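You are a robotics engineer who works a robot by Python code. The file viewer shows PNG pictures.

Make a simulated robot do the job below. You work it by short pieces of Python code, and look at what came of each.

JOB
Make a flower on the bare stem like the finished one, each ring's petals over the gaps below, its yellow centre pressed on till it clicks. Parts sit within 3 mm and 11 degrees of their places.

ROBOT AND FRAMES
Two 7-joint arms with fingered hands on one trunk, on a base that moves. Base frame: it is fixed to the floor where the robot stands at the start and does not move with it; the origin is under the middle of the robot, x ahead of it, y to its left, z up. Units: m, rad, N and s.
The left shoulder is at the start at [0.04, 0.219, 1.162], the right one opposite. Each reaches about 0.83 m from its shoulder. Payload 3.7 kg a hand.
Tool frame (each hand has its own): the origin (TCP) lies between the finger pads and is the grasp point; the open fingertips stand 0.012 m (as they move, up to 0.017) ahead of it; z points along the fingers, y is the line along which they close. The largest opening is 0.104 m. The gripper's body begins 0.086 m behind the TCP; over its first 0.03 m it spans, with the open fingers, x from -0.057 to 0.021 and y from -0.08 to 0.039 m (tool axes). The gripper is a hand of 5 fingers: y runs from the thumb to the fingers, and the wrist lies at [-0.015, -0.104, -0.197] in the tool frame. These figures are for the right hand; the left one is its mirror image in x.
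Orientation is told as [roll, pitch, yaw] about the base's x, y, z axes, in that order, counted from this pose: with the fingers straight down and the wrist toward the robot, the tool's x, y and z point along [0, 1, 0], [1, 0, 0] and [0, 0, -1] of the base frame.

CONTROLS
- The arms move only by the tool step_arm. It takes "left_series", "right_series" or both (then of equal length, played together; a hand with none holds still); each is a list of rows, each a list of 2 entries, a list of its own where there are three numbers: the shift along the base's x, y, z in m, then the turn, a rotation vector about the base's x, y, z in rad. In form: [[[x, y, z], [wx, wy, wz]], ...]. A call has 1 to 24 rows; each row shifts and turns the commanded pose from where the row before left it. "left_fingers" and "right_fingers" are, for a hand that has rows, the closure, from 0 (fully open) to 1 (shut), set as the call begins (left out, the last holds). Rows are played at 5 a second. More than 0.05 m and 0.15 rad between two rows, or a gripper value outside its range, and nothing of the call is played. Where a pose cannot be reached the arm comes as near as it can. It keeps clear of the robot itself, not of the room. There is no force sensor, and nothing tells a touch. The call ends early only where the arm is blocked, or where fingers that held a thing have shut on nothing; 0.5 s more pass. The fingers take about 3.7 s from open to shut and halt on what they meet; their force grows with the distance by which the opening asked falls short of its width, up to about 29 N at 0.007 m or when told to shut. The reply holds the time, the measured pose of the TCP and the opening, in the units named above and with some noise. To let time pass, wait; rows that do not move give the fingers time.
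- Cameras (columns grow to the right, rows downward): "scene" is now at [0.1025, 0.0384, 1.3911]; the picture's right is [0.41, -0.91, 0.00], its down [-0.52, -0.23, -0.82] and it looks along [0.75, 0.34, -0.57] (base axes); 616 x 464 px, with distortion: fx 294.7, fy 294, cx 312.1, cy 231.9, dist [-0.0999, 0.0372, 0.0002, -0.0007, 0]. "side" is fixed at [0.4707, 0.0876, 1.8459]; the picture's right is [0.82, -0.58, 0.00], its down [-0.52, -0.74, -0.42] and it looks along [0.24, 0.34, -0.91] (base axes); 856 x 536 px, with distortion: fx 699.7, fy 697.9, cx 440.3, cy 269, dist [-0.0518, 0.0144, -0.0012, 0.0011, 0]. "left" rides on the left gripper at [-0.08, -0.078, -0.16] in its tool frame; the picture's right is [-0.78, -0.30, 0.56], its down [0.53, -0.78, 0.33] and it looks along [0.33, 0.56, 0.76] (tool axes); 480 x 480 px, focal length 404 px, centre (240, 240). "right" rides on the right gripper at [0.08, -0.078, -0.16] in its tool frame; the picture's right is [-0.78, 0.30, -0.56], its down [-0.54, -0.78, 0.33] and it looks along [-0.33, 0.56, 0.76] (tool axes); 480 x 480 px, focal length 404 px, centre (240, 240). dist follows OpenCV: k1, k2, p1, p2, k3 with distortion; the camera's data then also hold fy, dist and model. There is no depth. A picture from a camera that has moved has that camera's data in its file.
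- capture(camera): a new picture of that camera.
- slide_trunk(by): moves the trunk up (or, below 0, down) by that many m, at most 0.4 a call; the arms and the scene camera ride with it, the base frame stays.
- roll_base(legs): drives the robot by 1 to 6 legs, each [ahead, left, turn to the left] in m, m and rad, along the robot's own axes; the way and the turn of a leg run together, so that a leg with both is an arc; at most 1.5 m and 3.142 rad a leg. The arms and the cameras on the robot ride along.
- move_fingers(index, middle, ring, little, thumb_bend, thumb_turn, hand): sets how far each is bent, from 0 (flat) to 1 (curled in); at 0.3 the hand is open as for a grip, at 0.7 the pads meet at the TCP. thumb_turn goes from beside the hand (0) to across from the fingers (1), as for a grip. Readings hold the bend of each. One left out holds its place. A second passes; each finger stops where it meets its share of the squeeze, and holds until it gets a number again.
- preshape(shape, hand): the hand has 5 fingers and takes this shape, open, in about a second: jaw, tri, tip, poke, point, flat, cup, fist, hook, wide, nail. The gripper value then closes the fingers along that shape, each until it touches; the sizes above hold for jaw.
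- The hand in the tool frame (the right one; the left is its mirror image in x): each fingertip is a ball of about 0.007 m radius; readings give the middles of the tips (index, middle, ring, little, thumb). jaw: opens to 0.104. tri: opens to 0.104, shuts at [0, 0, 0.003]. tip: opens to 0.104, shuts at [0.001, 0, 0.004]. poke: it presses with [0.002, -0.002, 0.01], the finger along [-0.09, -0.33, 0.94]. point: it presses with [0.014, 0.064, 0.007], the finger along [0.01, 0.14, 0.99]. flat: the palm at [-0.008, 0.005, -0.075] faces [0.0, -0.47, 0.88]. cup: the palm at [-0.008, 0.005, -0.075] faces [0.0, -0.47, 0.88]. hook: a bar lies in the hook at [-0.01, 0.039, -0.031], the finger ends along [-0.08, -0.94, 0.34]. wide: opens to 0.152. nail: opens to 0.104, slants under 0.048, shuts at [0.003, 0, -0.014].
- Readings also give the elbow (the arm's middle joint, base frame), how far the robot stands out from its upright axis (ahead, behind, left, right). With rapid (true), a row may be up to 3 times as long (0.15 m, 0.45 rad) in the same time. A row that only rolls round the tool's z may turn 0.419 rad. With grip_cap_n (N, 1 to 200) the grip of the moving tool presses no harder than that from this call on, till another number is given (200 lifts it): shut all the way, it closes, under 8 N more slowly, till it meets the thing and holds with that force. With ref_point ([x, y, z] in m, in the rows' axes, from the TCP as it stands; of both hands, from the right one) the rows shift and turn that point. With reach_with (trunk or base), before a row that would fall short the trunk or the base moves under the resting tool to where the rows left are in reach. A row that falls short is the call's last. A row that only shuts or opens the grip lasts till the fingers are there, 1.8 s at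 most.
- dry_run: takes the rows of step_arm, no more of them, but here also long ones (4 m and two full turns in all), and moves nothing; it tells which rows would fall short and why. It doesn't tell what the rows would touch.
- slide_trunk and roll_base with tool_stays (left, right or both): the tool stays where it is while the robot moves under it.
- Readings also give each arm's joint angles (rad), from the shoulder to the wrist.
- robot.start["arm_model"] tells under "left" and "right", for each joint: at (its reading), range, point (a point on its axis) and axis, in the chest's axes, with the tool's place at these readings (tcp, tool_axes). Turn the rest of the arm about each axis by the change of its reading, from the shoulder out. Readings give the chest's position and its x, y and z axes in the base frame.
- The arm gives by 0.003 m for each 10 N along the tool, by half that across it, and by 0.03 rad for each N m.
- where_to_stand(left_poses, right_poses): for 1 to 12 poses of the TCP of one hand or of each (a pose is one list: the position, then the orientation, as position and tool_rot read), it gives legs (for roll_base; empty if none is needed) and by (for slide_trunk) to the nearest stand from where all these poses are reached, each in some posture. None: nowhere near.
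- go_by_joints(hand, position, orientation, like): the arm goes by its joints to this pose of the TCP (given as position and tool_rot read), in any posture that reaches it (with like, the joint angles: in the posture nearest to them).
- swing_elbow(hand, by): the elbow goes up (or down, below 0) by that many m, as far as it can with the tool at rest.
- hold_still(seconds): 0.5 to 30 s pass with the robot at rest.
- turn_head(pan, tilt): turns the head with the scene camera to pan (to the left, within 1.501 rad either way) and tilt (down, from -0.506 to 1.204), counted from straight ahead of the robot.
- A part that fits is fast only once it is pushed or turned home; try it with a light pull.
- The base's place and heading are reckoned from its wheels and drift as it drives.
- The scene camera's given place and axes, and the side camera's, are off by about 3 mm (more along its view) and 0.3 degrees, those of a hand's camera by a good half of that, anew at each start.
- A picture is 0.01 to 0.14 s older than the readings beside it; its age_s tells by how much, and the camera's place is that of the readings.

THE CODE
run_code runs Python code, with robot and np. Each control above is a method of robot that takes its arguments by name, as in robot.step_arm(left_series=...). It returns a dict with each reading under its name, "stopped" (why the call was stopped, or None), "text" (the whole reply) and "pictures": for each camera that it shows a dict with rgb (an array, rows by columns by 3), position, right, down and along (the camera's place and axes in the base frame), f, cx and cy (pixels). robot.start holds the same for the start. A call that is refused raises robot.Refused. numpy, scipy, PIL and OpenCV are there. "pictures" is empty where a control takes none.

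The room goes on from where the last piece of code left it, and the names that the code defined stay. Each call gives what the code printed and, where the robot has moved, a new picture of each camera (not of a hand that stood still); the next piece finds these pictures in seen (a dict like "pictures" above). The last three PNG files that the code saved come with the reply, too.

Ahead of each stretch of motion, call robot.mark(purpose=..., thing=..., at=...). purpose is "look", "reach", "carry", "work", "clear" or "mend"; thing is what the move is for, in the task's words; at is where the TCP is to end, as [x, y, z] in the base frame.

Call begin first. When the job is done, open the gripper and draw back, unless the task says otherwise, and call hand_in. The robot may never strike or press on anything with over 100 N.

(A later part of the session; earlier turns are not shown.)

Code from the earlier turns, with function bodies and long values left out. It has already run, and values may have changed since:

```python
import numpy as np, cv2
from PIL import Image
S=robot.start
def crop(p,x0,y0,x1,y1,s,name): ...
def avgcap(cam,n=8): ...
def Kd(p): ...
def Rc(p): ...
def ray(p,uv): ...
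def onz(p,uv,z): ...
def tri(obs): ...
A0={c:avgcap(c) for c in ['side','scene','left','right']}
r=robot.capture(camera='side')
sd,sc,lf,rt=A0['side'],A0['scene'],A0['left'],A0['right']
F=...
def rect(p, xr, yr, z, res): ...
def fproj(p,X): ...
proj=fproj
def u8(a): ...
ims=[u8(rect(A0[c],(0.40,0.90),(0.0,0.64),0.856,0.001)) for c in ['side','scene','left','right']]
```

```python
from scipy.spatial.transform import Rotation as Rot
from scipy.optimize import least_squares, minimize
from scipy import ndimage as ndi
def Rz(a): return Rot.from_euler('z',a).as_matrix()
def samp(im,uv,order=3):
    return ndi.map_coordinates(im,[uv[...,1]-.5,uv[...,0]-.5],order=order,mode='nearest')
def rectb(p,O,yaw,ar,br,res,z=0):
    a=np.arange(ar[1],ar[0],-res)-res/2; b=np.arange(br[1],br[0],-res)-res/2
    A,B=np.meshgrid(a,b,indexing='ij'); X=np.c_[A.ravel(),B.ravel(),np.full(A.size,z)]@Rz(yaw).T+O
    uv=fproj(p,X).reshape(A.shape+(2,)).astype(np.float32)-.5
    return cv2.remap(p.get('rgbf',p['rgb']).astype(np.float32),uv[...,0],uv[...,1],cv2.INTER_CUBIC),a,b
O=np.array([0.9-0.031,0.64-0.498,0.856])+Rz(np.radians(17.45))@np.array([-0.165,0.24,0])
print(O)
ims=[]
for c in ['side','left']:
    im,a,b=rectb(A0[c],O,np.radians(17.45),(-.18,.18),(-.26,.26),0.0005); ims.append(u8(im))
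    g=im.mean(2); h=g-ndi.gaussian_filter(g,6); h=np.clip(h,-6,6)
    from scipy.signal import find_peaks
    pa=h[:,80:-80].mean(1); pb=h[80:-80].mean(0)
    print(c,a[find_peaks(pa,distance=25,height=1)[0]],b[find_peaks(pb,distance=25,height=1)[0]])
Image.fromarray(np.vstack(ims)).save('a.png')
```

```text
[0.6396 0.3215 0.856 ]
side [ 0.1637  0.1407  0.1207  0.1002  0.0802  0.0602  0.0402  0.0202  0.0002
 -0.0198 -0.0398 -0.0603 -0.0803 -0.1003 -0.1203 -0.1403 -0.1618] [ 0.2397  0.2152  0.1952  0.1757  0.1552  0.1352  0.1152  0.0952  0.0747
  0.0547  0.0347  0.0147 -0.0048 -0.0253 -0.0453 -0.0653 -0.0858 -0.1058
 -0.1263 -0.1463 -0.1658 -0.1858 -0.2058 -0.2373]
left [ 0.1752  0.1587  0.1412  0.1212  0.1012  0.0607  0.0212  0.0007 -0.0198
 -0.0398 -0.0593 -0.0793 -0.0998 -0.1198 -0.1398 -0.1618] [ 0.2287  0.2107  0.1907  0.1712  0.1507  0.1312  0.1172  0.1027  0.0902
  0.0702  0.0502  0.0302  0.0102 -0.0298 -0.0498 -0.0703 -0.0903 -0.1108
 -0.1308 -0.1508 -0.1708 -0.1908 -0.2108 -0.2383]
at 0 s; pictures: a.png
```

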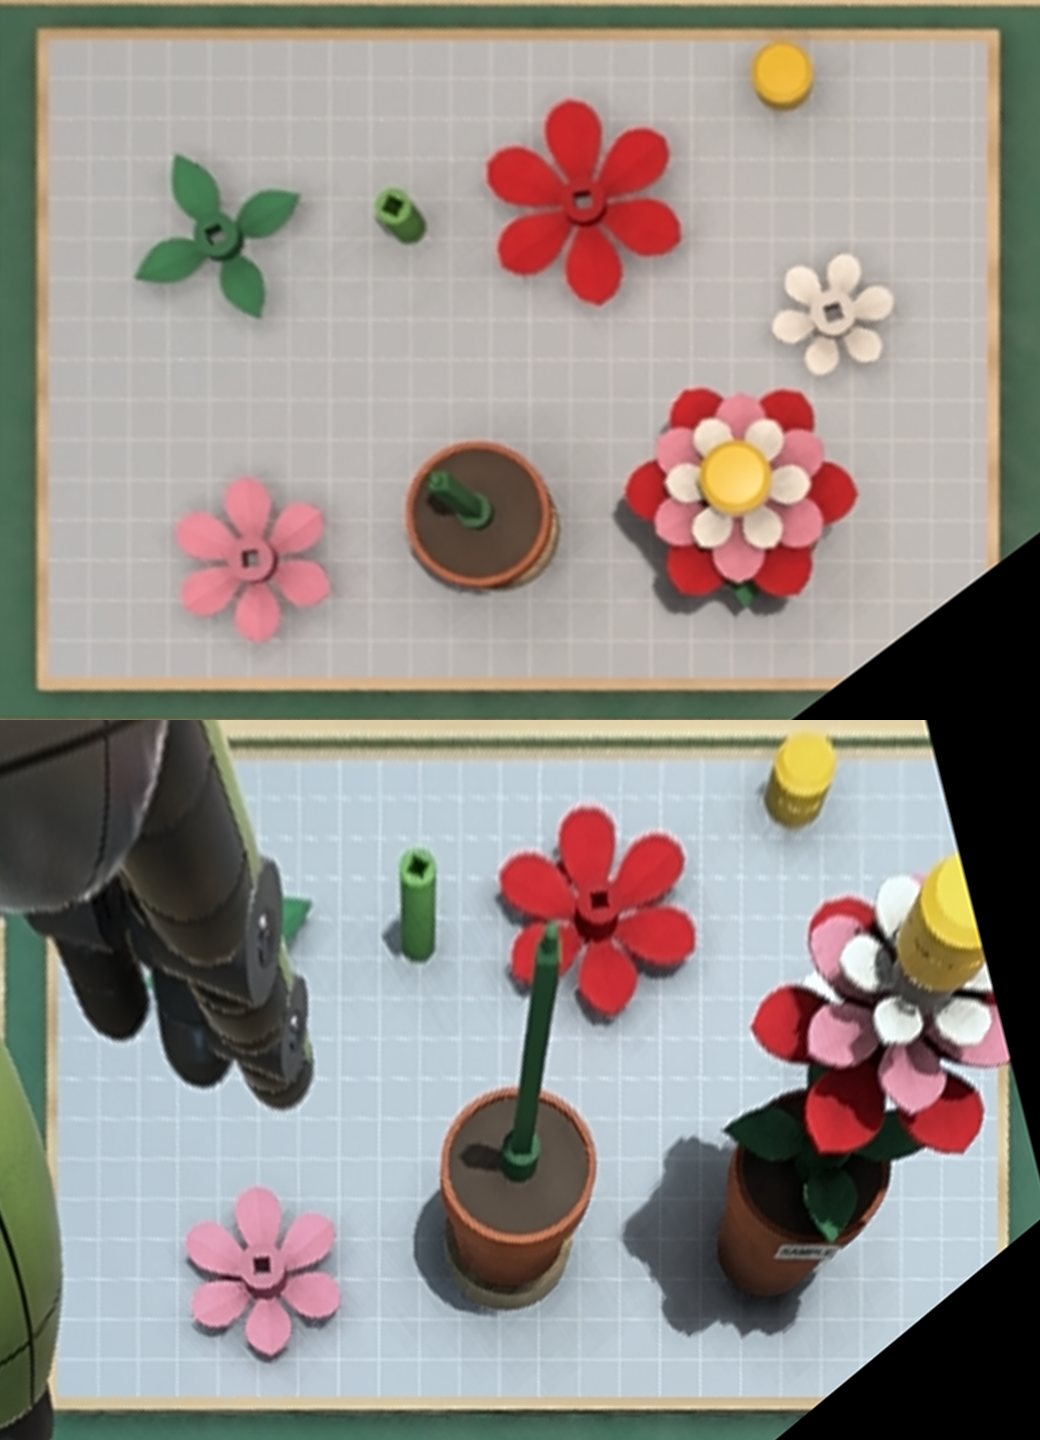

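```python
B={'O':np.array([0.6405,0.3185,0.856]),'yaw':np.radians(17.45)}
def b2w(X): return np.atleast_2d(X)@Rz(B['yaw']).T+B['O']
def w2b(X): return (np.atleast_2d(X)-B['O'])@Rz(B['yaw'])
GA=np.arange(-7,8)*0.02; GB=0.215-np.arange(0,23)*0.02
SEG=[]
for a in GA:
    for b in GB[:-1]-0.01: SEG.append((a,b,1,0))
for b in GB[:-1]:
    for a in np.r_[GA+0.01,-0.15]: SEG.append((a,b,0,1))
SEG=np.array(SEG)
def adj(p,x):
    q=dict(p); R=Rot.from_rotvec(x[3:6]).as_matrix(); q['position']=p['position']+x[:3]
    M=Rc(p)@R.T; q['right'],q['down'],q['along']=M; return q
def gridobs(p,rng=0.006):
    im=p.get('rgbf',p['rgb']).astype(float); g=im.mean(2); H,W=g.shape
    ts=np.linspace(-0.007,0.007,15); ns=np.arange(-rng-0.002,rng+0.00201,0.0002)
    n=SEG[:,2:4]; t=n[:,::-1]
    XY=SEG[:,None,None,:2]+ns[None,:,None,None]*n[:,None,None,:]+ts[None,None,:,None]*t[:,None,None,:]
    X=b2w(np.c_[XY.reshape(-1,2),np.zeros(XY.size//2)])
    uv=fproj(p,X).reshape(XY.shape); dep=((X-p['position'])@p['along']).reshape(XY.shape[:3])
    ok=(uv[...,0].min((1,2))>1)&(uv[...,0].max((1,2))<W-1)&(uv[...,1].min((1,2))>1)&(uv[...,1].max((1,2))<H-1)&(dep.min((1,2))>0.02)
    idx=np.where(ok)[0]; uv=uv[ok]
    v=samp(g,uv,3); col=np.stack([samp(im[...,k],uv,1) for k in range(3)],-1)
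    chroma=col/(col.sum(-1,keepdims=True)+1e-6)
    out=[]
    for j,i in enumerate(idx):
        pr=ndi.gaussian_filter1d(v[j].mean(1),1.0,mode='nearest'); med=np.median(pr)
        if med<50 or np.abs(chroma[j]-1/3).max()>0.06 or v[j].min()<0.85*med: continue
        lin=np.linspace(pr[:5].mean(),pr[-5:].mean(),len(pr)); pr=pr-lin
        k=np.argmax(pr)
        if k<8 or k>len(pr)-9 or pr[k]<0.012*med: continue
        lo=k;hi=k
        while lo>0 and pr[lo]>pr[k]*.4: lo-=1
        while hi<len(pr)-1 and pr[hi]>pr[k]*.4: hi+=1
        w=np.clip(pr[lo:hi+1]-pr[k]*.4,0,None); o=(w*ns[lo:hi+1]).sum()/w.sum()
        out.append((i,*fproj(p,b2w([*(SEG[i,:2]+o*SEG[i,2:4]),0]))[0]))
    return np.array(out)
def gridres(q,ob):
    i=ob[:,0].astype(int); X=w2b(onz(q,ob[:,1:3],B['O'][2])); return ((X[:,:2]-SEG[i,:2])*SEG[i,2:4]).sum(1)
def gridfit(p,x0=None,verbose=True,sp=0.004,sr=0.007):
    x=np.zeros(6) if x0 is None else x0.copy(); xp=x.copy()
    for rng in (0.007,0.003,0.002):
        ob=gridobs(adj(p,x),rng)
        if len(ob)<10: print('few',len(ob)); return p
        s=least_squares(lambda x:np.r_[gridres(adj(p,x),ob)/0.0002,(x-xp)[:3]/sp,(x-xp)[3:]/sr],x,loss='soft_l1',x_scale=0.001); x=s.x
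    q=adj(p,x); r=gridres(q,ob); q['ob']=ob; q['x']=x; q['raw']=p
    if verbose: print('n',len(ob),'mad mm',round(np.median(np.abs(r))*1000,3),'dx mm',x[:3]*1000,'deg',np.degrees(x[3:]),'sd',np.round(np.sqrt(np.diag(np.linalg.inv(s.jac.T@s.jac)))[:3]*1000,2))
    return q
C0={c:gridfit(A0[c]) for c in A0}
```

```text
n 440 mad mm 0.044 dx mm [ 1.1057 -0.6219 -3.0671] deg [-0.0803 -0.0152  0.0344] sd [0.57 0.5  0.24]
n 260 mad mm 0.309 dx mm [-1.8494 -3.2703  2.5231] deg [0.2606 0.0064 0.3611] sd [0.25 0.29 0.3 ]
n 301 mad mm 0.05 dx mm [ 0.439  -0.0233 -1.4876] deg [0.1514 0.031  0.1057] sd [0.09 0.18 0.13]
n 110 mad mm 0.048 dx mm [-3.5542  1.3323  2.0906] deg [-0.0511  0.2737 -0.0493] sd [0.31 0.48 0.75]
at 0 s; pictures: none, as the robot has not moved
```

```python
mp={id(sd):C0['side'],id(sc):C0['scene'],id(lf):C0['left'],id(rt):C0['right']}
T={}
for k,o in F.items():
    X,e=tri([(mp[id(p)],uv) for p,uv in o]); T[k]=X; print(k,X,w2b(X),e)
T['white']=onz(C0['side'],(540.25,424.5),0.868)[0]; print(T['white'],w2b(T['white']))
def topv(p,c,z,half,res):
    return u8(rect(p,(c[0]-half,c[0]+half-1e-9),(c[1]-half,c[1]+half-1e-9),z,res))
def ticks(im,res,step=0.01):
    im=im.copy(); n=im.shape[0]; 
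    for k in range(-20,21):
        for l in range(-20,21):
            u=int(n/2+k*step/res); v=int(n/2+l*step/res)
            if 0<=u<n and 0<=v<n: cv2.circle(im,(u,v),1,(0,0,255),-1)
    return im
r1=[ticks(topv(C0['side'],T[k],0.866,0.06,0.0002),0.0002) for k in ['leaf','red','pink','white']]
Image.fromarray(np.vstack([np.hstack(r1[:2]),np.hstack(r1[2:])])).save('a.png')
crop(lf,235,228,305,305,15,'b.png')
crop(lf,215,70,310,170,12,'c.png')
```

```text
leaf [0.6517 0.4772 0.8698] [[0.0583 0.148  0.0138]] [[-0.0, -0.0], [0.0, 0.0]]
tube [0.6865 0.3911 0.8906] [[0.0657 0.0554 0.0346]] [[0.2, 0.4], [-0.6, 0.1], [0.1, 0.1]]
red [0.7231 0.3109 0.8672] [[ 0.0765 -0.032   0.0112]] [[-0.1, 0.1], [-0.2, 0.1], [0.1, 0.0]]
yel [0.8108 0.235  0.8711] [[ 0.1374 -0.1307  0.0151]] [[-0.1, 0.3], [-0.8, -0.2], [-0.1, 0.3], [0.6, 0.2]]
pink [0.5053 0.4132 0.8678] [[-0.1006  0.1309  0.0118]] [[0.1, 0.1], [0.0, 0.2], [-0.0, -0.1]]
tip [0.5564 0.3038 1.0015] [[-0.0846  0.0112  0.1455]] [[-0.2, -0.1], [0.0, 0.2], [0.2, -0.1]]
syel [0.594  0.1818 1.0126] [[-0.0853 -0.1165  0.1566]] [[-0.1, -0.3], [-0.1, -0.3], [0.6, 1.3]]
collar [0.5559 0.3037 0.9166] [[-0.0851  0.0113  0.0606]] [[0.0, -0.1], [0.3, 0.4], [0.1, -0.2]]
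boardFR [0.8675 0.1398 0.8572] [[ 0.1629 -0.2386  0.0012]] [[0.5, 0.4], [0.3, 0.2], [-0.4, -0.1]]
[0.7068 0.1761 0.868 ] [[ 0.0206 -0.1557  0.012 ]]
at 0 s; pictures: a.png, b.png, c.png
```

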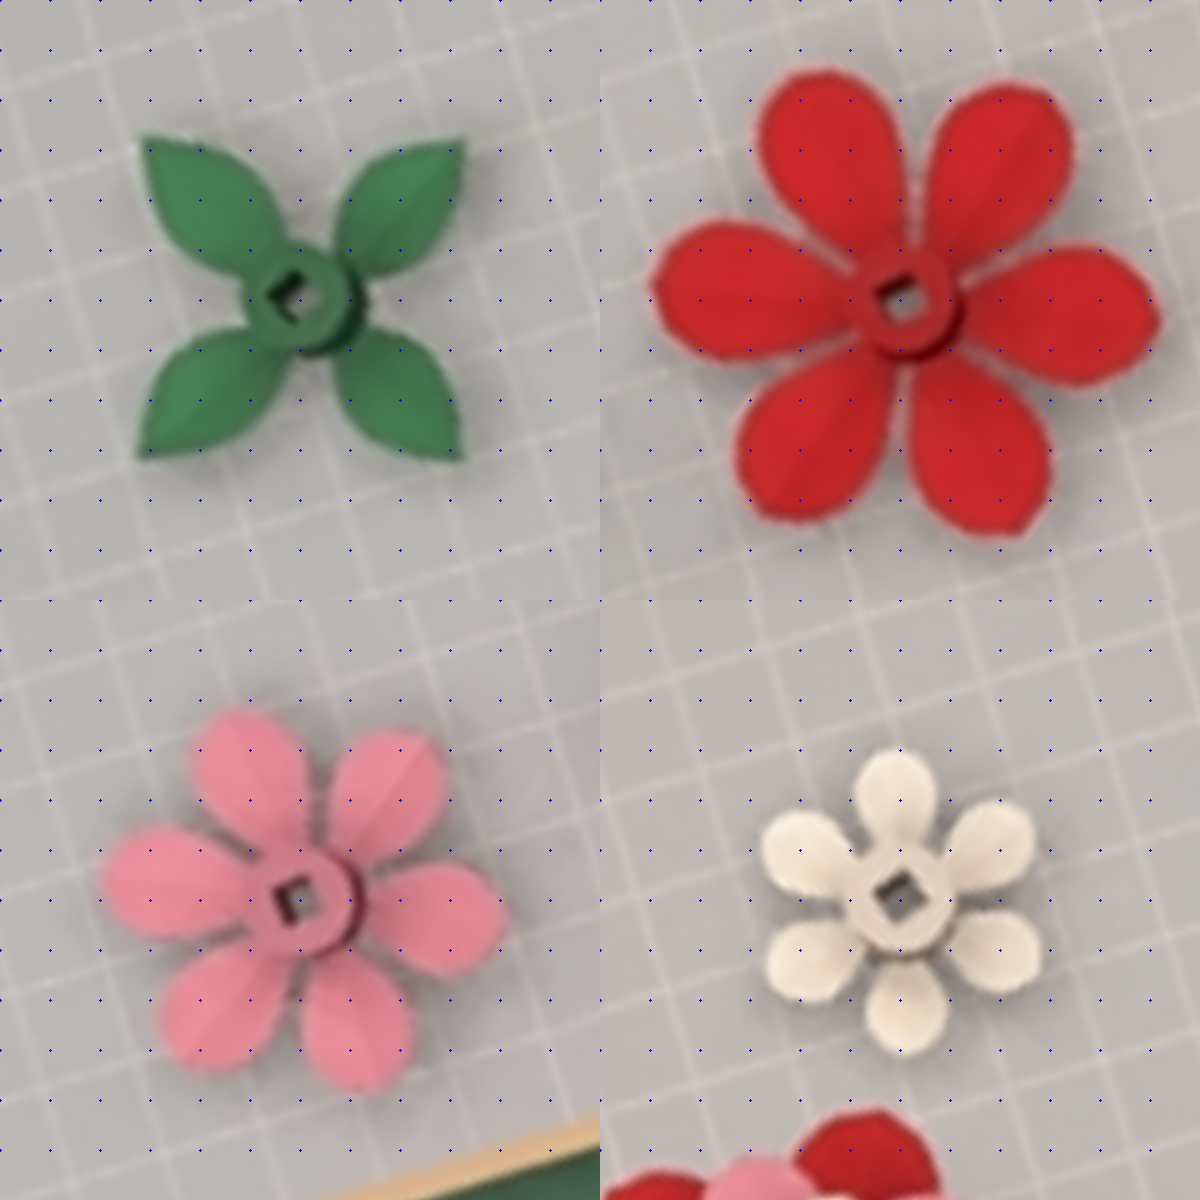

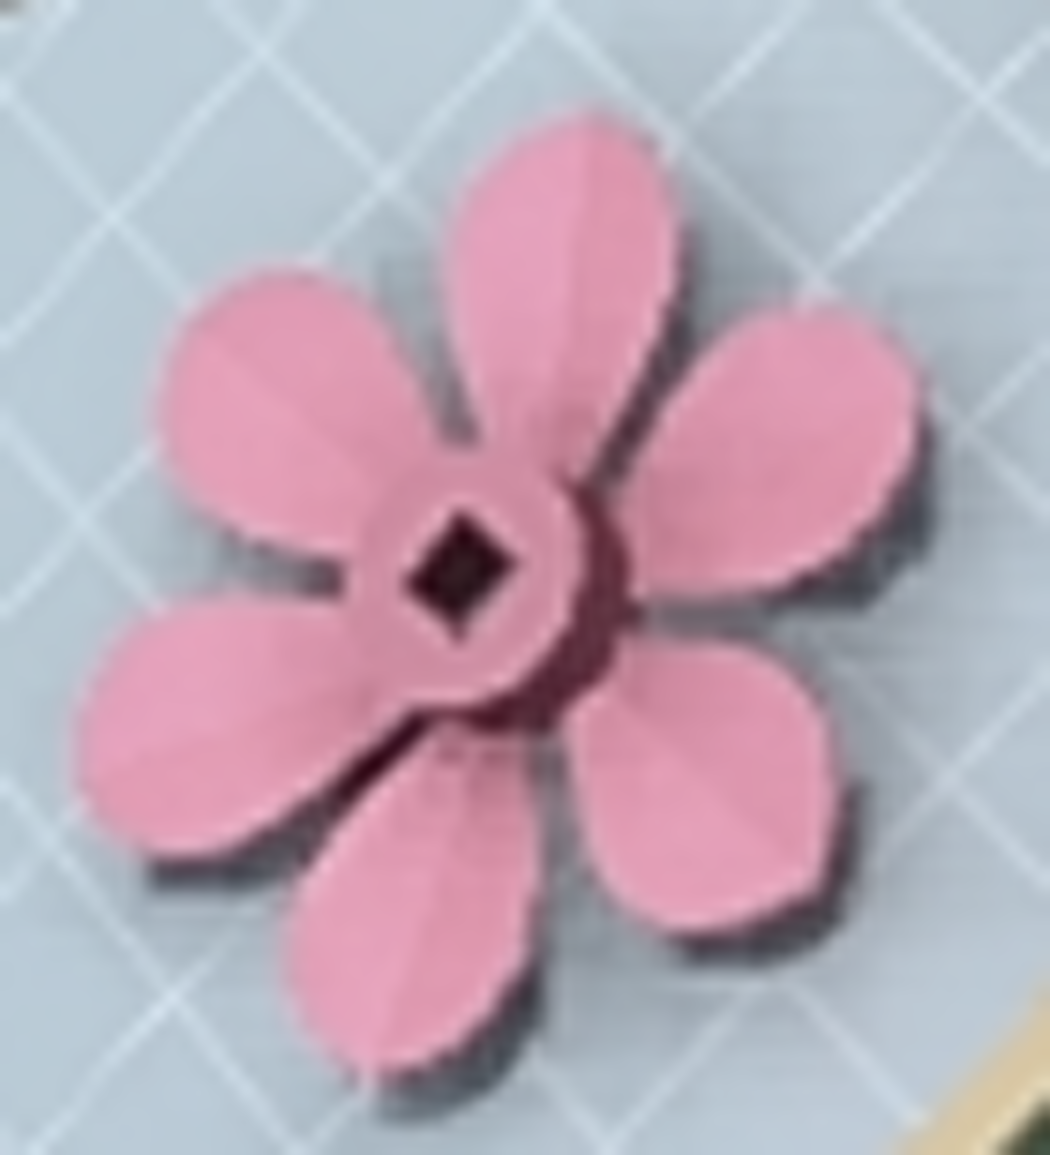

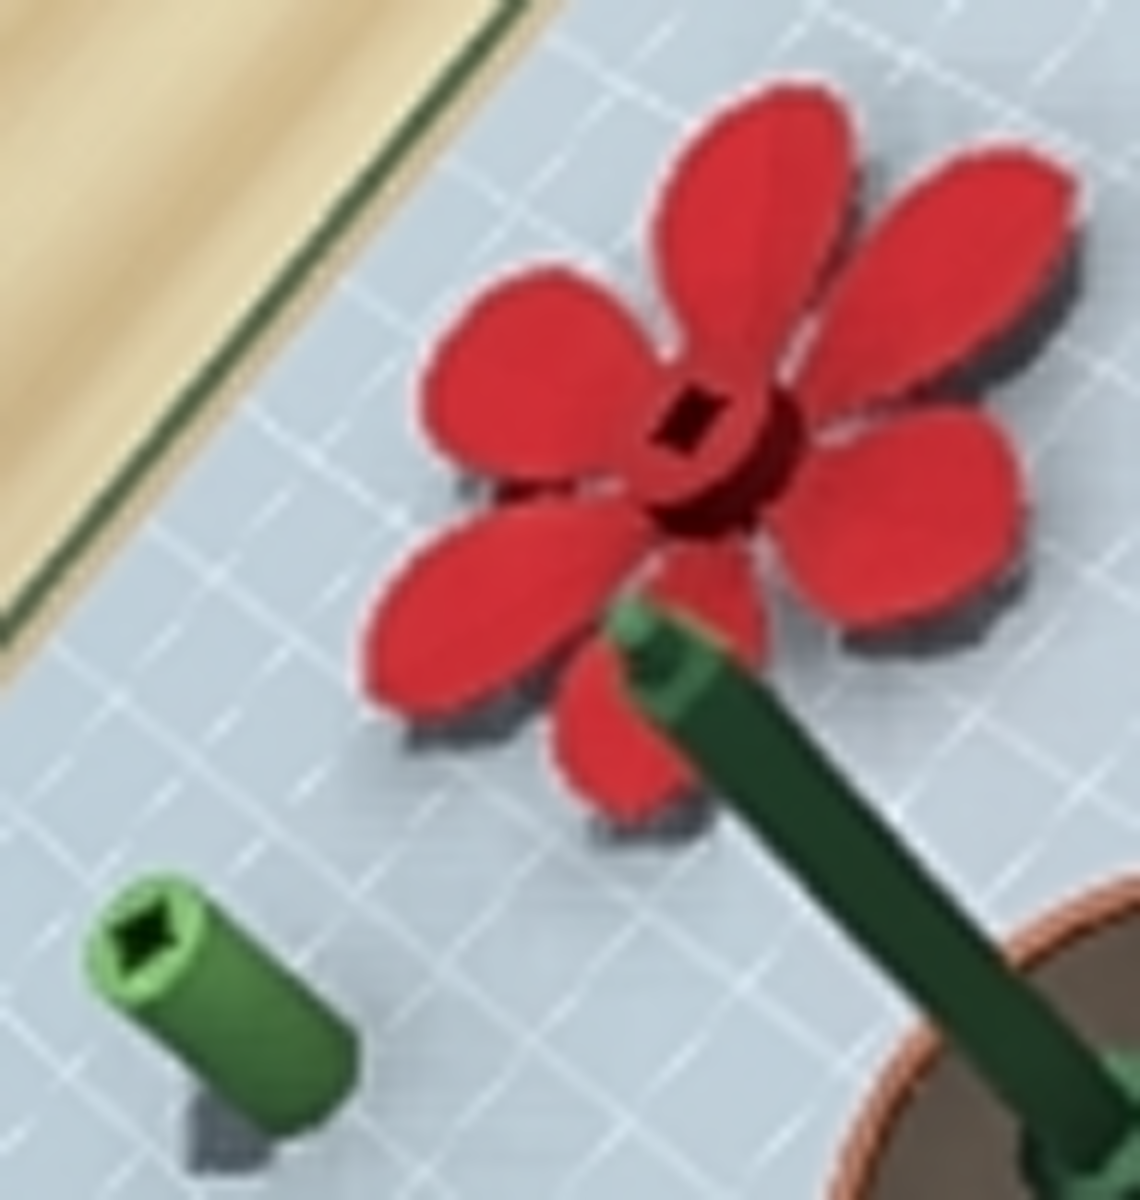

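```python
from scipy.interpolate import CubicSpline
from scipy.spatial import cKDTree
def contour(p,c,R,score,thr,s=6):
    uv=fproj(p,[c+np.array([R*np.cos(a),R*np.sin(a),dz]) for a in np.linspace(0,6.28,24) for dz in(-.012,.006)])
    x0,y0=np.maximum(np.floor(uv.min(0)).astype(int),0); x1,y1=np.ceil(uv.max(0)).astype(int)
    im=cv2.resize(p.get('rgbf',p['rgb']).astype(np.float32)[y0:y1,x0:x1],None,fx=s,fy=s,interpolation=cv2.INTER_CUBIC)
    m=(score(im)>thr).astype(np.uint8); cs,_=cv2.findContours(m,cv2.RETR_EXTERNAL,cv2.CHAIN_APPROX_NONE)
    cc=max(cs,key=cv2.contourArea)[:,0]; return (cc[::3]+.5)/s+[x0,y0]
TK=np.array([0,.2,.4,.6,.8,.93,1.]); tt=np.linspace(0,1,160)
def petals(v,n):
    R=v[0]; w=CubicSpline(TK,np.r_[v[1:7],0])(tt); z=np.polyval(np.polyfit([0,.33,.66,1],v[7:11],3),tt); r=0.011+(R-0.011)*tt
    P=np.r_[np.c_[r,w,z],np.c_[r,-w,z][::-1]]
    return np.vstack([P@Rz(2*np.pi*k/n).T for k in range(n)])
def fitshape(views,c,yaw,R,n,w):
    x0=np.r_[c[:2],yaw,R,np.array([.3,.6,.9,1,.85,.5])*w,[.005,.006,.007,.008]]
    def res(x):
        M=petals(x[3:],n)@Rz(x[2]).T+[x[0],x[1],B['O'][2]]; o=[]
        for p,ct in views: o.append(cKDTree(fproj(p,M)).query(ct)[0])
        return np.concatenate(o+[(x-x0)[3:]*30])
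    s=least_squares(res,x0,loss='cauchy',f_scale=.4,x_scale=np.r_[.001,.001,.03,np.full(11,.001)]); return s.x,np.median(s.fun)
def over(p,pts,box,s,col=(0,0,255),im=None):
    x0,y0,x1,y1=box
    if im is None: im=cv2.resize(p['rgb'][y0:y1,x0:x1],None,fx=s,fy=s,interpolation=cv2.INTER_CUBIC)
    for u in (fproj(p,pts)-[x0,y0])*s: 
        if abs(u).max()<1e4: cv2.circle(im,(int(u[0]),int(u[1])),1,col,-1)
    return im
redsc=lambda im:im[...,0]-im[...,1]
SH={}
for k,yaw,R,w,thr in [('pink',25,.041,.011,28),('red',26,.051,.014,70)]:
    views=[(C0[c],contour(C0[c],T[k],R+.004,redsc,thr+(10 if c=='side' else 0))) for c in ['side','left']]
    x,e=fitshape(views,T[k],np.radians(yaw),R,6,w); SH[k]=x; print(k,x[:2],np.degrees(x[2]),x[3:]*1000,e)
x=SH['pink']; Image.fromarray(over(C0['left'],petals(x[3:],6)[::4]@Rz(x[2]).T+[x[0],x[1],.856],(235,228,305,305),12)).save('a.png')
# side elevation of the sample, from the hand cameras
def elev(p,c,hw,z0,z1,res):
    d=c[:2]-p['position'][:2]; d/=np.linalg.norm(d); e=np.array([d[1],-d[0],0])
    s=np.arange(-hw,hw,res)+res/2; z=np.arange(z1,z0,-res)-res/2; Z,Sx=np.meshgrid(z,s,indexing='ij')
    X=np.r_[c[:2],0]+Sx.reshape(-1,1)*e+Z.reshape(-1,1)*np.array([0,0,1])
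    uv=fproj(p,X).reshape(Z.shape+(2,)).astype(np.float32)-.5
    return u8(cv2.remap(p.get('rgbf',p['rgb']).astype(np.float32),uv[...,0],uv[...,1],cv2.INTER_CUBIC))
im=np.hstack([elev(C0[c],T['syel'],.06,.856,1.026,.00025) for c in ['scene','left','right']])
Image.fromarray(u8(255*(im/255.)**.6)).save('b.png')
```

```text
pink [0.5052 0.4135] 22.639703019034005 [41.4976  5.4409  8.4286 10.844  11.5212  9.3424  5.1435  2.6584  5.2568
  7.0778  6.7973] 0.1430754829206557
red [0.7233 0.3107] 25.93782792484011 [51.1796  4.8178  9.4121 12.5736 13.9588 11.5279  6.5026  4.3751  4.9133
  7.0435  5.9122] 0.12293575473721895
at 0 s; pictures: a.png, b.png
```

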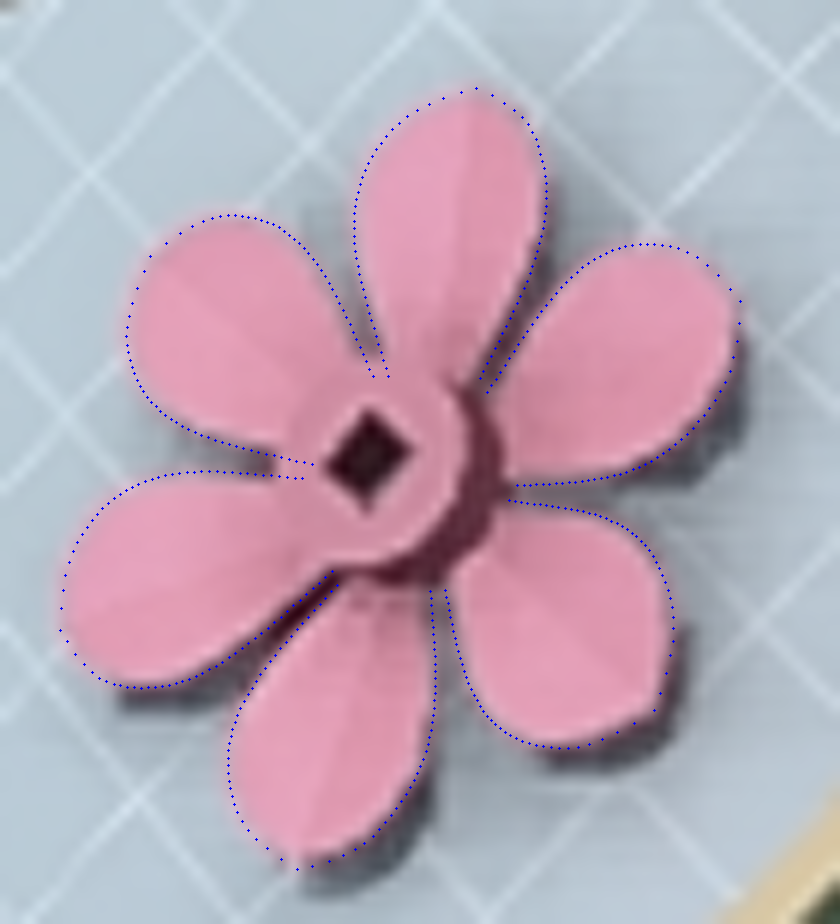

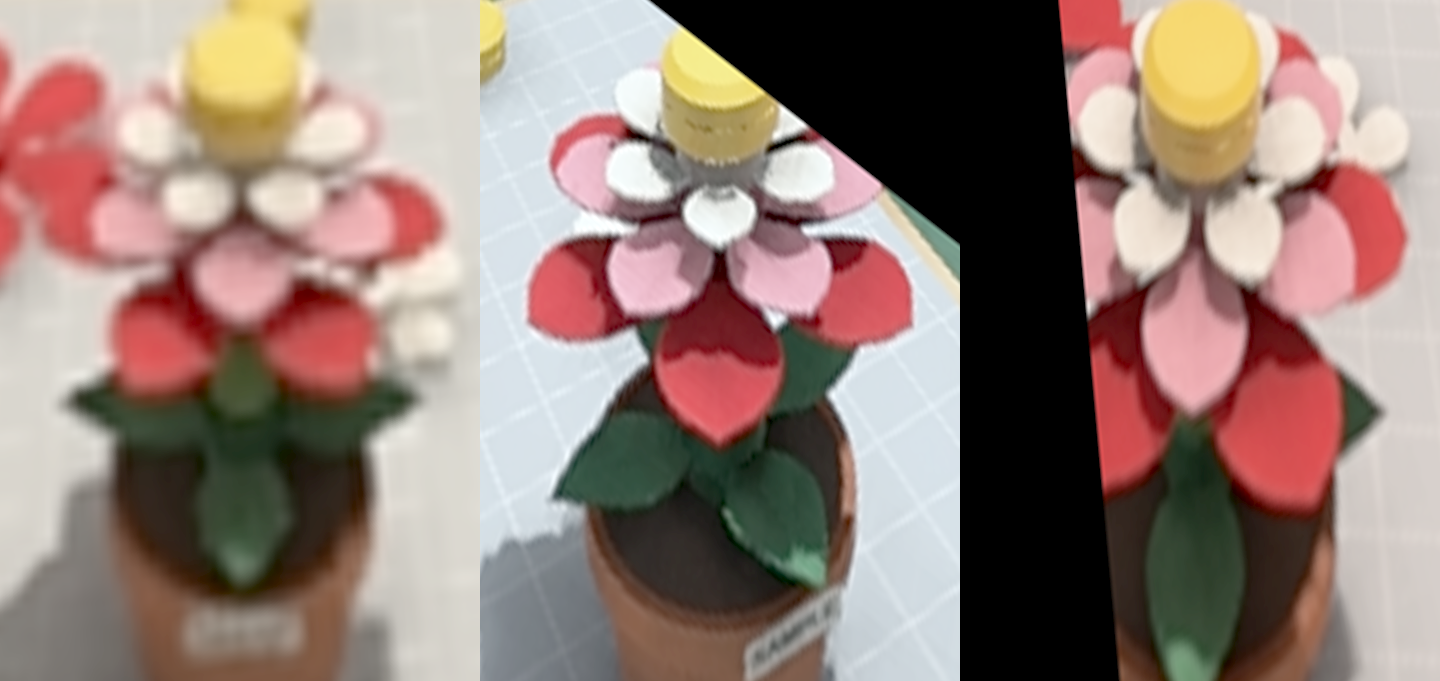

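```python
d=np.radians
ims=[ticks(topv(C0[c],T[k],z,0.015,0.0001),0.0001,0.005) for c in ['side','left'] for k,z in [('tube',.890),('collar',.916),('collar',.994),('red',.868)]]
ims+=[ticks(topv(C0[c],T[k],z,0.015,0.0001),0.0001,0.005) for c,k,z in [('side','leaf',.868),('side','white',.868),('side','pink',.868),('left','pink',.868)]]
Image.fromarray(np.vstack([np.hstack(ims[i:i+4]) for i in (0,4,8)])).save('a.png')
LP=[[.652,.477,.868,0,0,d(-1)],[.6865,.391,.885,0,0,d(-50)],[.723,.311,.87,0,0,d(-94)],[.505,.413,.87,0,0,d(-37)],[.707,.176,.87,0,0,d(-88)],[.811,.235,.87,0,0,d(-30)],[.556,.304,1.03,0,0,d(-12)],[.556,.304,1.03,0,0,d(-102)]]
print(robot.where_to_stand(left_poses=LP))
for p in LP: print(p[:3],robot.where_to_stand(left_poses=[p])['text'])
```

```text
{'stopped': None, 'text': 'legs: [[0.225, 0.075, 0.0]]\nby: -0.1', 'legs': [[0.225, 0.075, 0.0]], 'by': -0.1, 'pictures': {}}
[0.652, 0.477, 0.868] legs: [[0.075, 0.075, 0.0]]
by: 0.0
[0.6865, 0.391, 0.885] legs: [[0.15, 0.075, 0.0]]
by: 0.0
[0.723, 0.311, 0.87] legs: [[0.225, 0.15, 0.0]]
by: 0.0
[0.505, 0.413, 0.87] legs: []
by: 0.0
[0.707, 0.176, 0.87] legs: [[0.225, 0.0, 0.0]]
by: 0.0
[0.811, 0.235, 0.87] legs: [[0.225, 0.0, 0.0]]
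by: 0.0
[0.556, 0.304, 1.03] legs: []
by: 0.0
[0.556, 0.304, 1.03] legs: [[0.15, 0.0, 0.0]]
by: 0.0
at 0 s; pictures: scene, side, a.png
```

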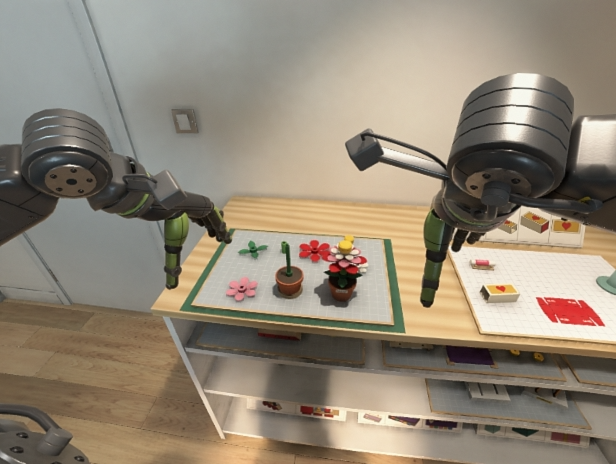

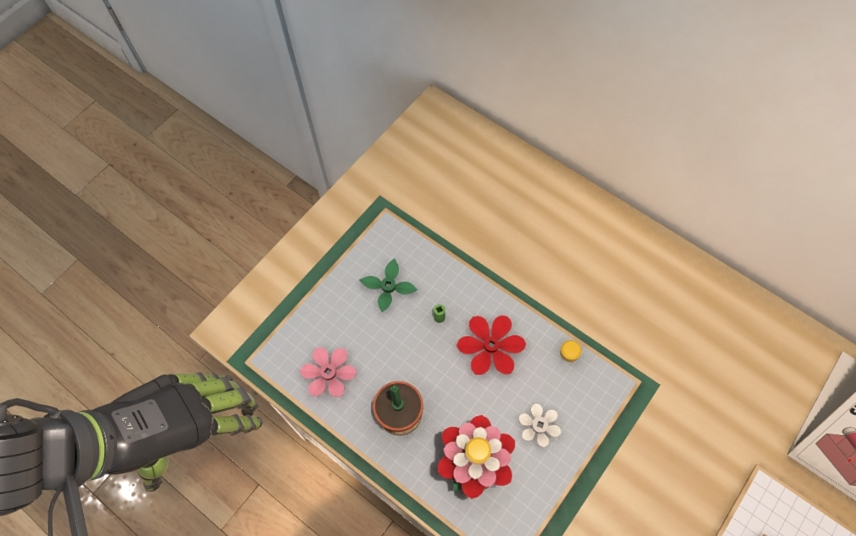

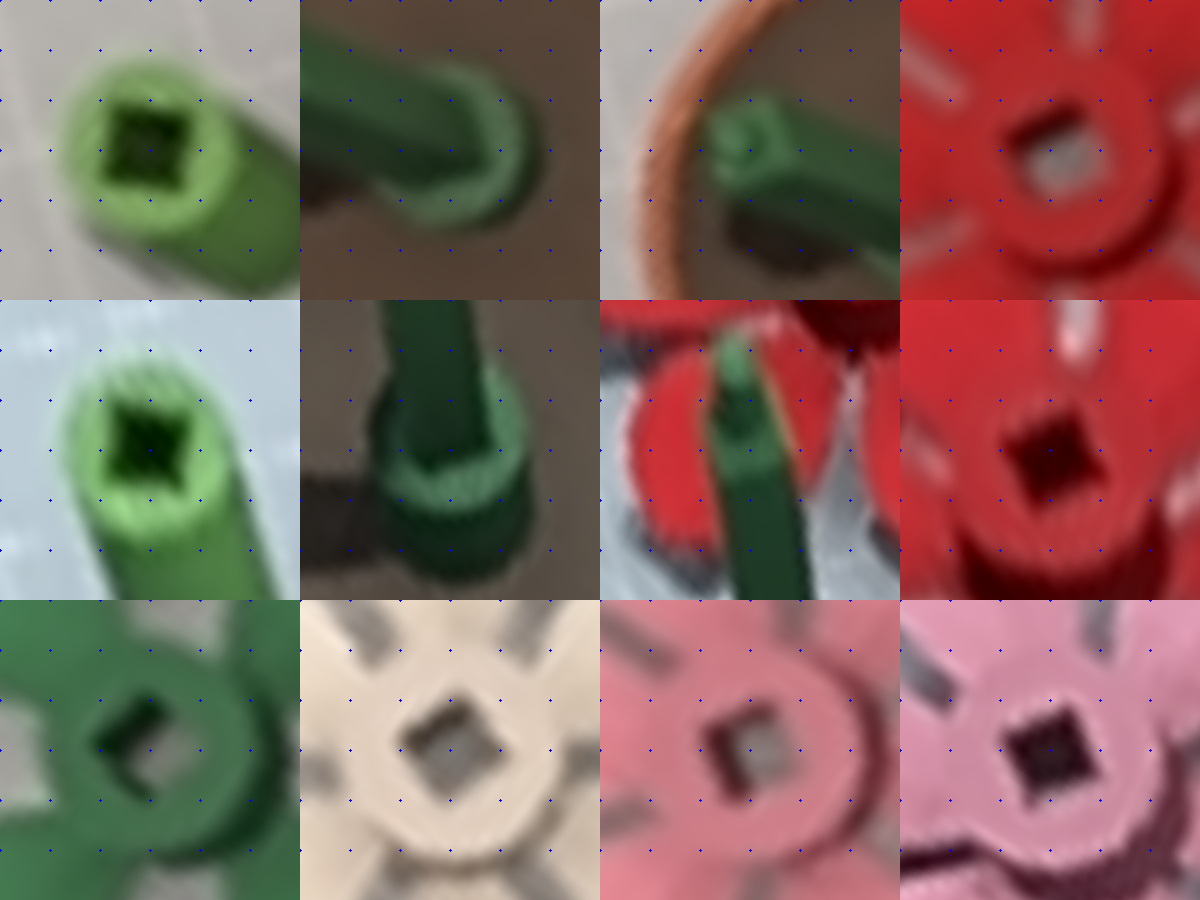

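```python
robot.mark(purpose='look',thing='room between the base and the shelf',at=list(S['left_position']))
r=robot.turn_head(pan=0.45,tilt=0.95); print(r['text'])
p=avgcap('scene',3); H1=p
Image.fromarray(np.hstack([u8(rect(p,(-0.1,0.8),(-0.45,0.65),z,0.002)) for z in (0.0,0.25,0.845)])).save('a.png')
```

```text
time_s: 1.2
left_position: [0.346, 0.3352, 1.1083]
left_tool_rot: [-0.001, 0.002, 0.0]
left_opening: 0.1038
left_shape: jaw
left_bend: [0.3, 0.3, 0.3, 0.3, 0.3, 0.97]
left_fingertips: [[-0.006, 0.0586, 0.004], [0.011, 0.0593, 0.0041], [0.0281, 0.0601, 0.0003], [0.0423, 0.0575, -0.0185], [0.0, -0.0589, 0.0019]]
left_joint angles: [0.311, 1.588, 0.316, 2.327, 1.569, -1.545, 0.763]
left_elbow: [0.0542, 0.5354, 1.1833]
right_position: [0.4272, 0.0114, 1.1421]
right_tool_rot: [-0.001, 0.001, 0.001]
right_opening: 0.104
right_shape: jaw
right_bend: [0.3, 0.3, 0.3, 0.3, 0.3, 0.97]
right_fingertips: [[0.0057, 0.058, 0.0027], [-0.0113, 0.0588, 0.0038], [-0.0286, 0.0585, -0.0002], [-0.0428, 0.0572, -0.0189], [-0.0003, -0.0585, 0.0019]]
right_joint angles: [1.925, 0.291, -1.342, 1.869, -1.799, 1.785, -1.62]
right_elbow: [0.3315, -0.2923, 1.2755]
trunk travel left (down, up): [-0.399, 0.073]
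robot x, y, heading: [0.0006, -0.0011, -0.002]
stands out: [0.502, 0.345, 0.605, 0.35]
chest position: [0.0012, 0.0016, 1.1615]
chest axes: [[1.0, 0.0, -0.0012], [0.0, 1.0, -0.0017], [0.0012, 0.0017, 1.0]]
head pan, tilt: [0.45, 0.949]
at 1 s; pictures: scene, side, a.png
```

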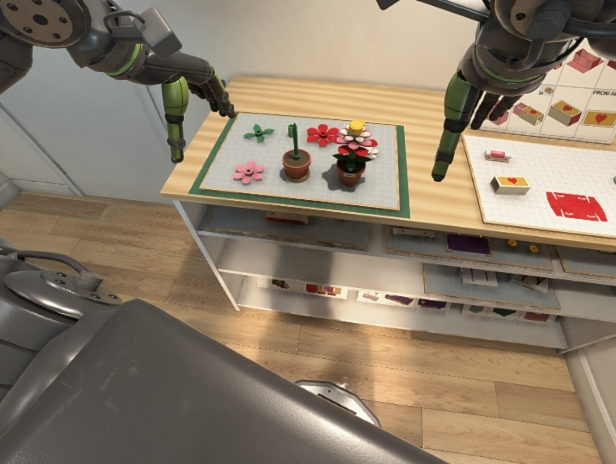

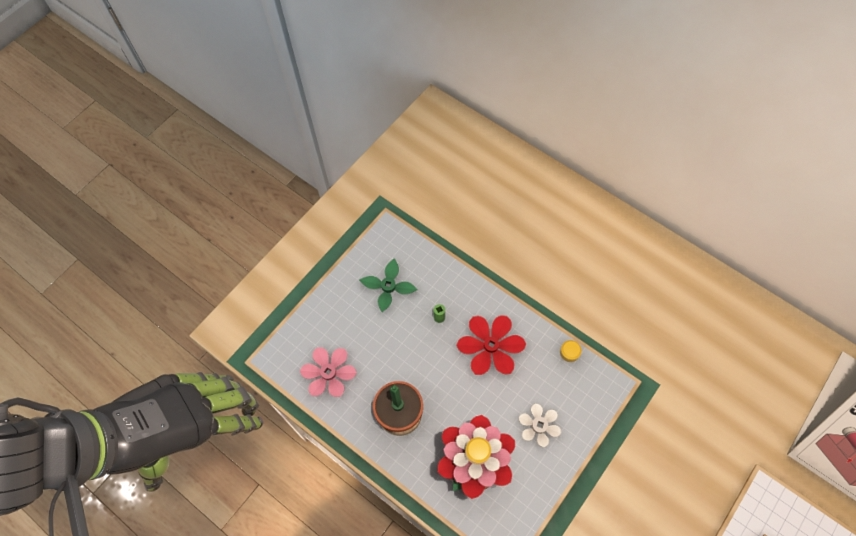

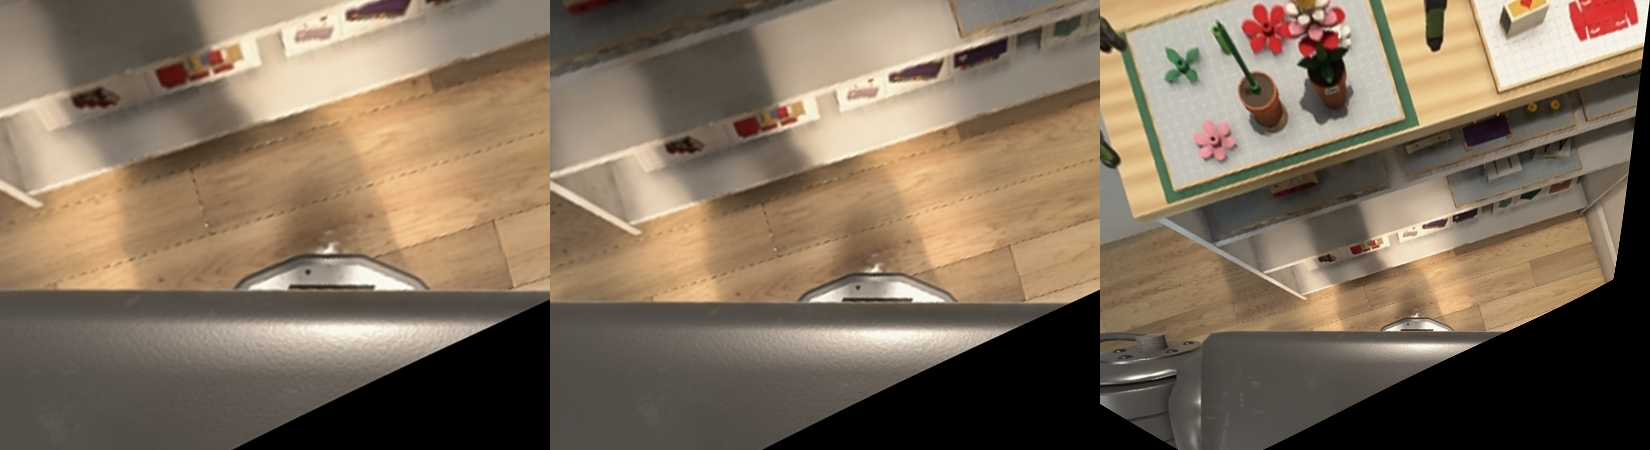

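```python
AM=S['arm_model']; R0=np.array([[0,1,0],[1,0,0],[0,0,-1.]]).T
def Rt(rpy): return Rot.from_euler('xyz',rpy).as_matrix()@R0
def rod(a,t):
    K=np.array([[0,-a[2],a[1]],[a[2],0,-a[0]],[-a[1],a[0],0]]); return np.eye(3)+np.sin(t)*K+(1-np.cos(t))*K@K
def fk(h,q):
    m=AM[h]; R=np.eye(3); t=np.zeros(3); pts=[];ax=[]
    for i in range(7):
        a=np.array(m['axis'][i]); a/=np.linalg.norm(a); p=np.array(m['point'][i]); pts.append(R@p+t); ax.append(R@a)
        Ri=rod(a,q[i]-m['at'][i]); t=R@(p-Ri@p)+t; R=R@Ri
    return R@np.array(m['tcp'])+t,R@np.array(m['tool_axes']).T,np.array(pts),np.array(ax)
def ik(h,P,Rg,q,it=40):
    rg=np.array(AM[h]['range']); q=np.array(q,float); mid=rg.mean(1); half=(rg[:,1]-rg[:,0])/2
    for _ in range(it):
        p,R,pts,ax=fk(h,q); e=np.r_[P-p,0.3*Rot.from_matrix(Rg@R.T).as_rotvec()]
        J=np.vstack([np.cross(ax,p-pts).T,0.3*ax.T]); Ji=J.T@np.linalg.inv(J@J.T+1e-4*np.eye(6))
        dq=Ji@e+(np.eye(7)-Ji@J)@(-0.1*((q-mid)/half)**5); q=np.clip(q+np.clip(dq,-.2,.2),rg[:,0]+.02,rg[:,1]-.02)
    return q,np.linalg.norm(e),pts
seq=[('leaf',.652,.477,.868,-1),('ins',.556,.304,1.03,-28),('dn',.556,.304,.93,-28),('tube',.6865,.391,.885,-50),('ins',.556,.304,1.05,-28),('red',.723,.311,.87,-94),('ins',.556,.304,1.03,-12),('pink',.505,.413,.87,-37),('ins',.556,.304,1.03,-42),('up',.707,.176,1.04,-88),('white',.707,.176,.87,-88),('ins',.556,.304,1.03,-102),('yel',.811,.235,.87,-25),('ins',.556,.304,1.03,-25)]
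for bx,by,hd,dz in [(0.2,0.03,0,0),(0.2,0.03,0,-.05),(0.175,0.11,0,0),(0.21,0.0,d(17),0)]:
    q=np.array(AM['left']['at']); print(bx,by,hd,dz)
    for n,x,y,z,yw in seq:
        P=Rz(-hd)@(np.array([x-bx,y-by,z-1.1615-dz])-[.003,.003,-.003]); q,e,pts=ik('left',P,Rt([0,0,d(yw)-hd]),q)
        print('  ',n,np.round(q,2),round(e,4),np.round(pts[3]+[bx,by,1.16+dz],2))
```

```text
0.2 0.03 0 0
   leaf [ 0.    1.06  0.11  1.84  0.99 -1.16  0.18] 0.0 [0.26 0.53 1.01]
   ins [ 0.04  1.64  0.21  2.38  1.58 -1.09  0.38] 0.0 [0.26 0.56 1.19]
   dn [-0.16  1.44  0.08  2.4   1.2  -1.    0.39] 0.0 [0.25 0.56 1.12]
   tube [ 0.58  1.07 -0.43  1.58  1.55 -1.25 -0.69] 0.0 [0.34 0.52 1.04]
   ins [ 0.13  1.75  0.15  2.35  1.68 -1.03  0.36] 0.0 [0.25 0.56 1.22]
   red [-1.13  2.4   0.71  1.18  2.81 -1.07 -1.8 ] 0.1119 [0.47 0.45 1.25]
   ins [-0.02  2.55 -0.26  2.45  2.06 -0.01  0.48] 0.072 [0.26 0.43 1.42]
   pink [ 0.69  1.89 -1.24  2.18  1.91 -0.41 -0.63] 0.0 [0.19 0.55 1.23]
   ins [ 0.85  1.54 -0.57  2.29  1.73 -1.15  0.03] 0.0 [0.27 0.56 1.16]
   up [ 1.4   0.69 -1.04  1.45  1.85 -1.52 -0.76] 0.0 [0.49 0.43 1.13]
   white [ 1.09  0.7  -1.11  1.43  1.71 -1.26 -0.96] 0.0 [0.47 0.44 1.05]
   ins [ 1.21  1.24 -0.91  1.9   2.15 -1.61 -1.05] 0.0 [0.35 0.54 1.13]
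   yel [ 1.15  0.72 -1.2   1.4   1.12 -0.97  0.22] 0.0 [0.47 0.44 1.07]
   ins [ 1.03  1.54 -0.73  2.39  1.51 -1.2   0.45] 0.0 [0.27 0.56 1.16]
0.2 0.03 0 -0.05
   leaf [ 0.05  1.2   0.11  1.87  1.11 -1.19  0.25] 0.0 [0.26 0.54 1.  ]
   ins [ 0.06  1.76  0.33  2.31  1.77 -1.1   0.35] 0.0 [0.25 0.56 1.18]
   dn [-0.03  1.48  0.15  2.41  1.37 -1.11  0.38] 0.0 [0.26 0.56 1.09]
   tube [-0.9   1.99  0.58  1.6   2.37 -0.72 -0.92] 0.0001 [0.36 0.53 1.18]
   ins [-0.11  1.74  0.59  2.28  1.8  -1.2   0.35] 0.0 [0.26 0.56 1.17]
   red [-1.13  2.38  0.78  1.19  2.74 -1.16 -1.7 ] 0.0662 [0.46 0.46 1.2 ]
   ins [ 0.19  2.15  0.05  2.39  1.74 -0.79  0.71] 0.0 [0.22 0.51 1.29]
   pink [ 1.01  1.94 -1.32  2.22  1.9  -0.64 -0.55] 0.0 [0.16 0.55 1.17]
   ins [ 1.3   1.48 -0.82  2.23  1.82 -1.31  0.06] 0.0 [0.28 0.56 1.11]
   up [ 1.55  0.68 -1.11  1.39  1.94 -1.55 -0.75] 0.0 [0.5  0.43 1.12]
   white [ 1.22  0.73 -1.16  1.47  1.79 -1.29 -0.9 ] 0.0 [0.48 0.44 1.03]
   ins [ 1.43  1.22 -1.    1.85  2.23 -1.68 -0.99] 0.0 [0.36 0.54 1.1 ]
   yel [ 1.31  0.76 -1.3   1.44  1.22 -1.    0.26] 0.0 [0.48 0.45 1.05]
   ins [ 1.46  1.48 -0.96  2.33  1.64 -1.35  0.45] 0.0 [0.28 0.56 1.12]
0.175 0.11 0 0
   leaf [ 0.34  1.13 -0.38  1.93  0.88 -1.14  0.52] 0.0 [0.28 0.61 1.03]
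   ins [ 1.11  1.11 -0.75  2.38  1.31 -1.49  0.65] 0.0 [0.36 0.61 1.11]
   dn [ 0.89  1.19 -0.95  2.4   1.   -1.21  0.67] 0.0 [0.32 0.62 1.09]
   tube [ 0.97  1.06 -0.99  1.63  1.56 -1.03 -0.46] 0.0 [0.36 0.6  1.07]
   ins [ 1.38  1.17 -0.98  2.36  1.41 -1.41  0.68] 0.0 [0.35 0.61 1.15]
   red [ 1.12  0.61 -1.    1.09  1.73 -1.47 -1.3 ] 0.0 [0.46 0.49 1.05]
   ins [ 1.19  1.05 -0.83  2.43  1.18 -1.65  1.  ] 0.0 [0.38 0.59 1.11]
   pink [ 0.58  1.69 -1.03  2.32  1.27 -0.53  0.11] 0.0 [0.21 0.64 1.19]
   ins [ 1.22  1.2  -0.9   2.3   1.49 -1.3   0.35] 0.0 [0.34 0.62 1.13]
   up [ 1.47  0.47 -1.12  1.3   1.8  -1.44 -0.71] 0.0 [0.5  0.46 1.14]
   white [ 1.16  0.48 -1.18  1.28  1.66 -1.22 -0.89] 0.0 [0.48 0.46 1.05]
   ins [ 1.31  1.02 -1.    1.9   2.06 -1.53 -0.86] 0.0 [0.39 0.59 1.12]
   yel [ 1.24  0.51 -1.3   1.27  1.07 -0.96  0.34] 0.0 [0.49 0.47 1.07]
   ins [ 1.37  1.19 -1.05  2.39  1.32 -1.38  0.76] 0.0 [0.35 0.61 1.14]
0.21 0.0 0.29670597283903605 0
   leaf [-1.09  2.32  0.46  1.56  1.79 -0.24  0.27] 0.0001 [0.45 0.44 1.25]
   ins [-0.6   2.15  0.64  2.15  1.87 -0.64  0.13] 0.0 [0.37 0.48 1.3 ]
   dn [-0.79  2.25  0.46  2.17  1.43 -0.34  0.44] 0.0 [0.41 0.46 1.29]
   tube [-1.13  2.43  0.78  1.28  2.7  -0.72 -1.25] 0.1026 [0.48 0.41 1.25]
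   ins [-0.51  2.19  0.58  2.13  1.99 -0.64  0.06] 0.0 [0.36 0.47 1.32]
   red [-1.13  2.55  0.89  0.94  2.79 -1.23 -1.84] 0.2336 [0.5  0.38 1.27]
   ins [-0.39  2.4   0.36  2.24  1.67 -0.43  0.68] 0.0001 [0.36 0.42 1.38]
   pink [-0.81  1.88  0.33  1.96  2.1  -0.47 -0.77] 0.0 [0.34 0.52 1.22]
   ins [-0.69  2.13  0.72  2.06  2.13 -0.71 -0.33] 0.0 [0.37 0.48 1.29]
   up [-1.13  2.55  1.21  1.2   2.57 -1.2  -1.22] 0.1424 [0.5  0.38 1.27]
   white [-1.13  2.55  0.96  1.31  2.68 -0.86 -1.47] 0.2238 [0.5  0.38 1.27]
   ins [-1.02  2.33  0.99  1.62  2.59 -1.34 -1.55] 0.0 [0.45 0.44 1.27]
   yel [-1.13  2.55  0.85  1.28  2.02 -0.36  0.02] 0.2372 [0.5  0.38 1.26]
   ins [-0.59  2.15  0.64  2.17  1.8  -0.64  0.24] 0.0 [0.36 0.48 1.31]
at 1 s; pictures: none, as the robot has not moved
```

```python
robot.mark(purpose='reach',thing='green leaves',at=[0.652,0.477,0.87])
r=robot.roll_base(legs=[[0.195,0.02,0.0]]); print(r['text'])
r=robot.preshape(shape='tri',hand='left'); last=r
print(r['left_fingertips'],r['left_bend'],r['left_opening'],r['left_position'])
```

```text
time_s: 3.4
left_position: [0.5407, 0.3558, 1.1099]
left_tool_rot: [-0.001, 0.005, 0.001]
left_opening: 0.1038
left_shape: jaw
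left_bend: [0.3, 0.3, 0.3, 0.3, 0.3, 0.97]
left_fingertips: [[-0.006, 0.0586, 0.004], [0.011, 0.0593, 0.0041], [0.0281, 0.0601, 0.0003], [0.0423, 0.0575, -0.0185], [0.0, -0.0589, 0.0019]]
left_joint angles: [0.311, 1.587, 0.316, 2.327, 1.569, -1.548, 0.761]
left_elbow: [0.2494, 0.5559, 1.1769]
right_position: [0.6216, 0.0318, 1.1405]
right_tool_rot: [-0.001, 0.003, -0.001]
right_opening: 0.104
right_shape: jaw
right_bend: [0.3, 0.3, 0.3, 0.3, 0.3, 0.97]
right_fingertips: [[0.0057, 0.058, 0.0027], [-0.0113, 0.0588, 0.0038], [-0.0286, 0.0585, -0.0002], [-0.0428, 0.0572, -0.0189], [-0.0003, -0.0585, 0.0019]]
right_joint angles: [1.925, 0.29, -1.342, 1.868, -1.799, 1.784, -1.62]
right_elbow: [0.5205, -0.2707, 1.2754]
trunk travel left (down, up): [-0.399, 0.073]
robot x, y, heading: [0.1935, 0.019, -0.002]
stands out: [0.504, 0.344, 0.605, 0.349]
chest position: [0.1966, 0.022, 1.161]
chest axes: [[1.0, -0.0012, -0.0023], [0.0012, 1.0, -0.0019], [0.0023, 0.0019, 1.0]]
head pan, tilt: [0.45, 0.949]
[[-0.0083, 0.057, 0.0031], [0.0087, 0.0592, 0.0036], [0.0243, -0.007, -0.0539], [0.0364, -0.0088, -0.0567], [0.0, -0.0589, 0.0019]] [0.31, 0.3, 0.94, 0.93, 0.3, 0.97] 0.1019 [0.5381, 0.355, 1.109]
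at 4 s; pictures: scene, right, left, side
```

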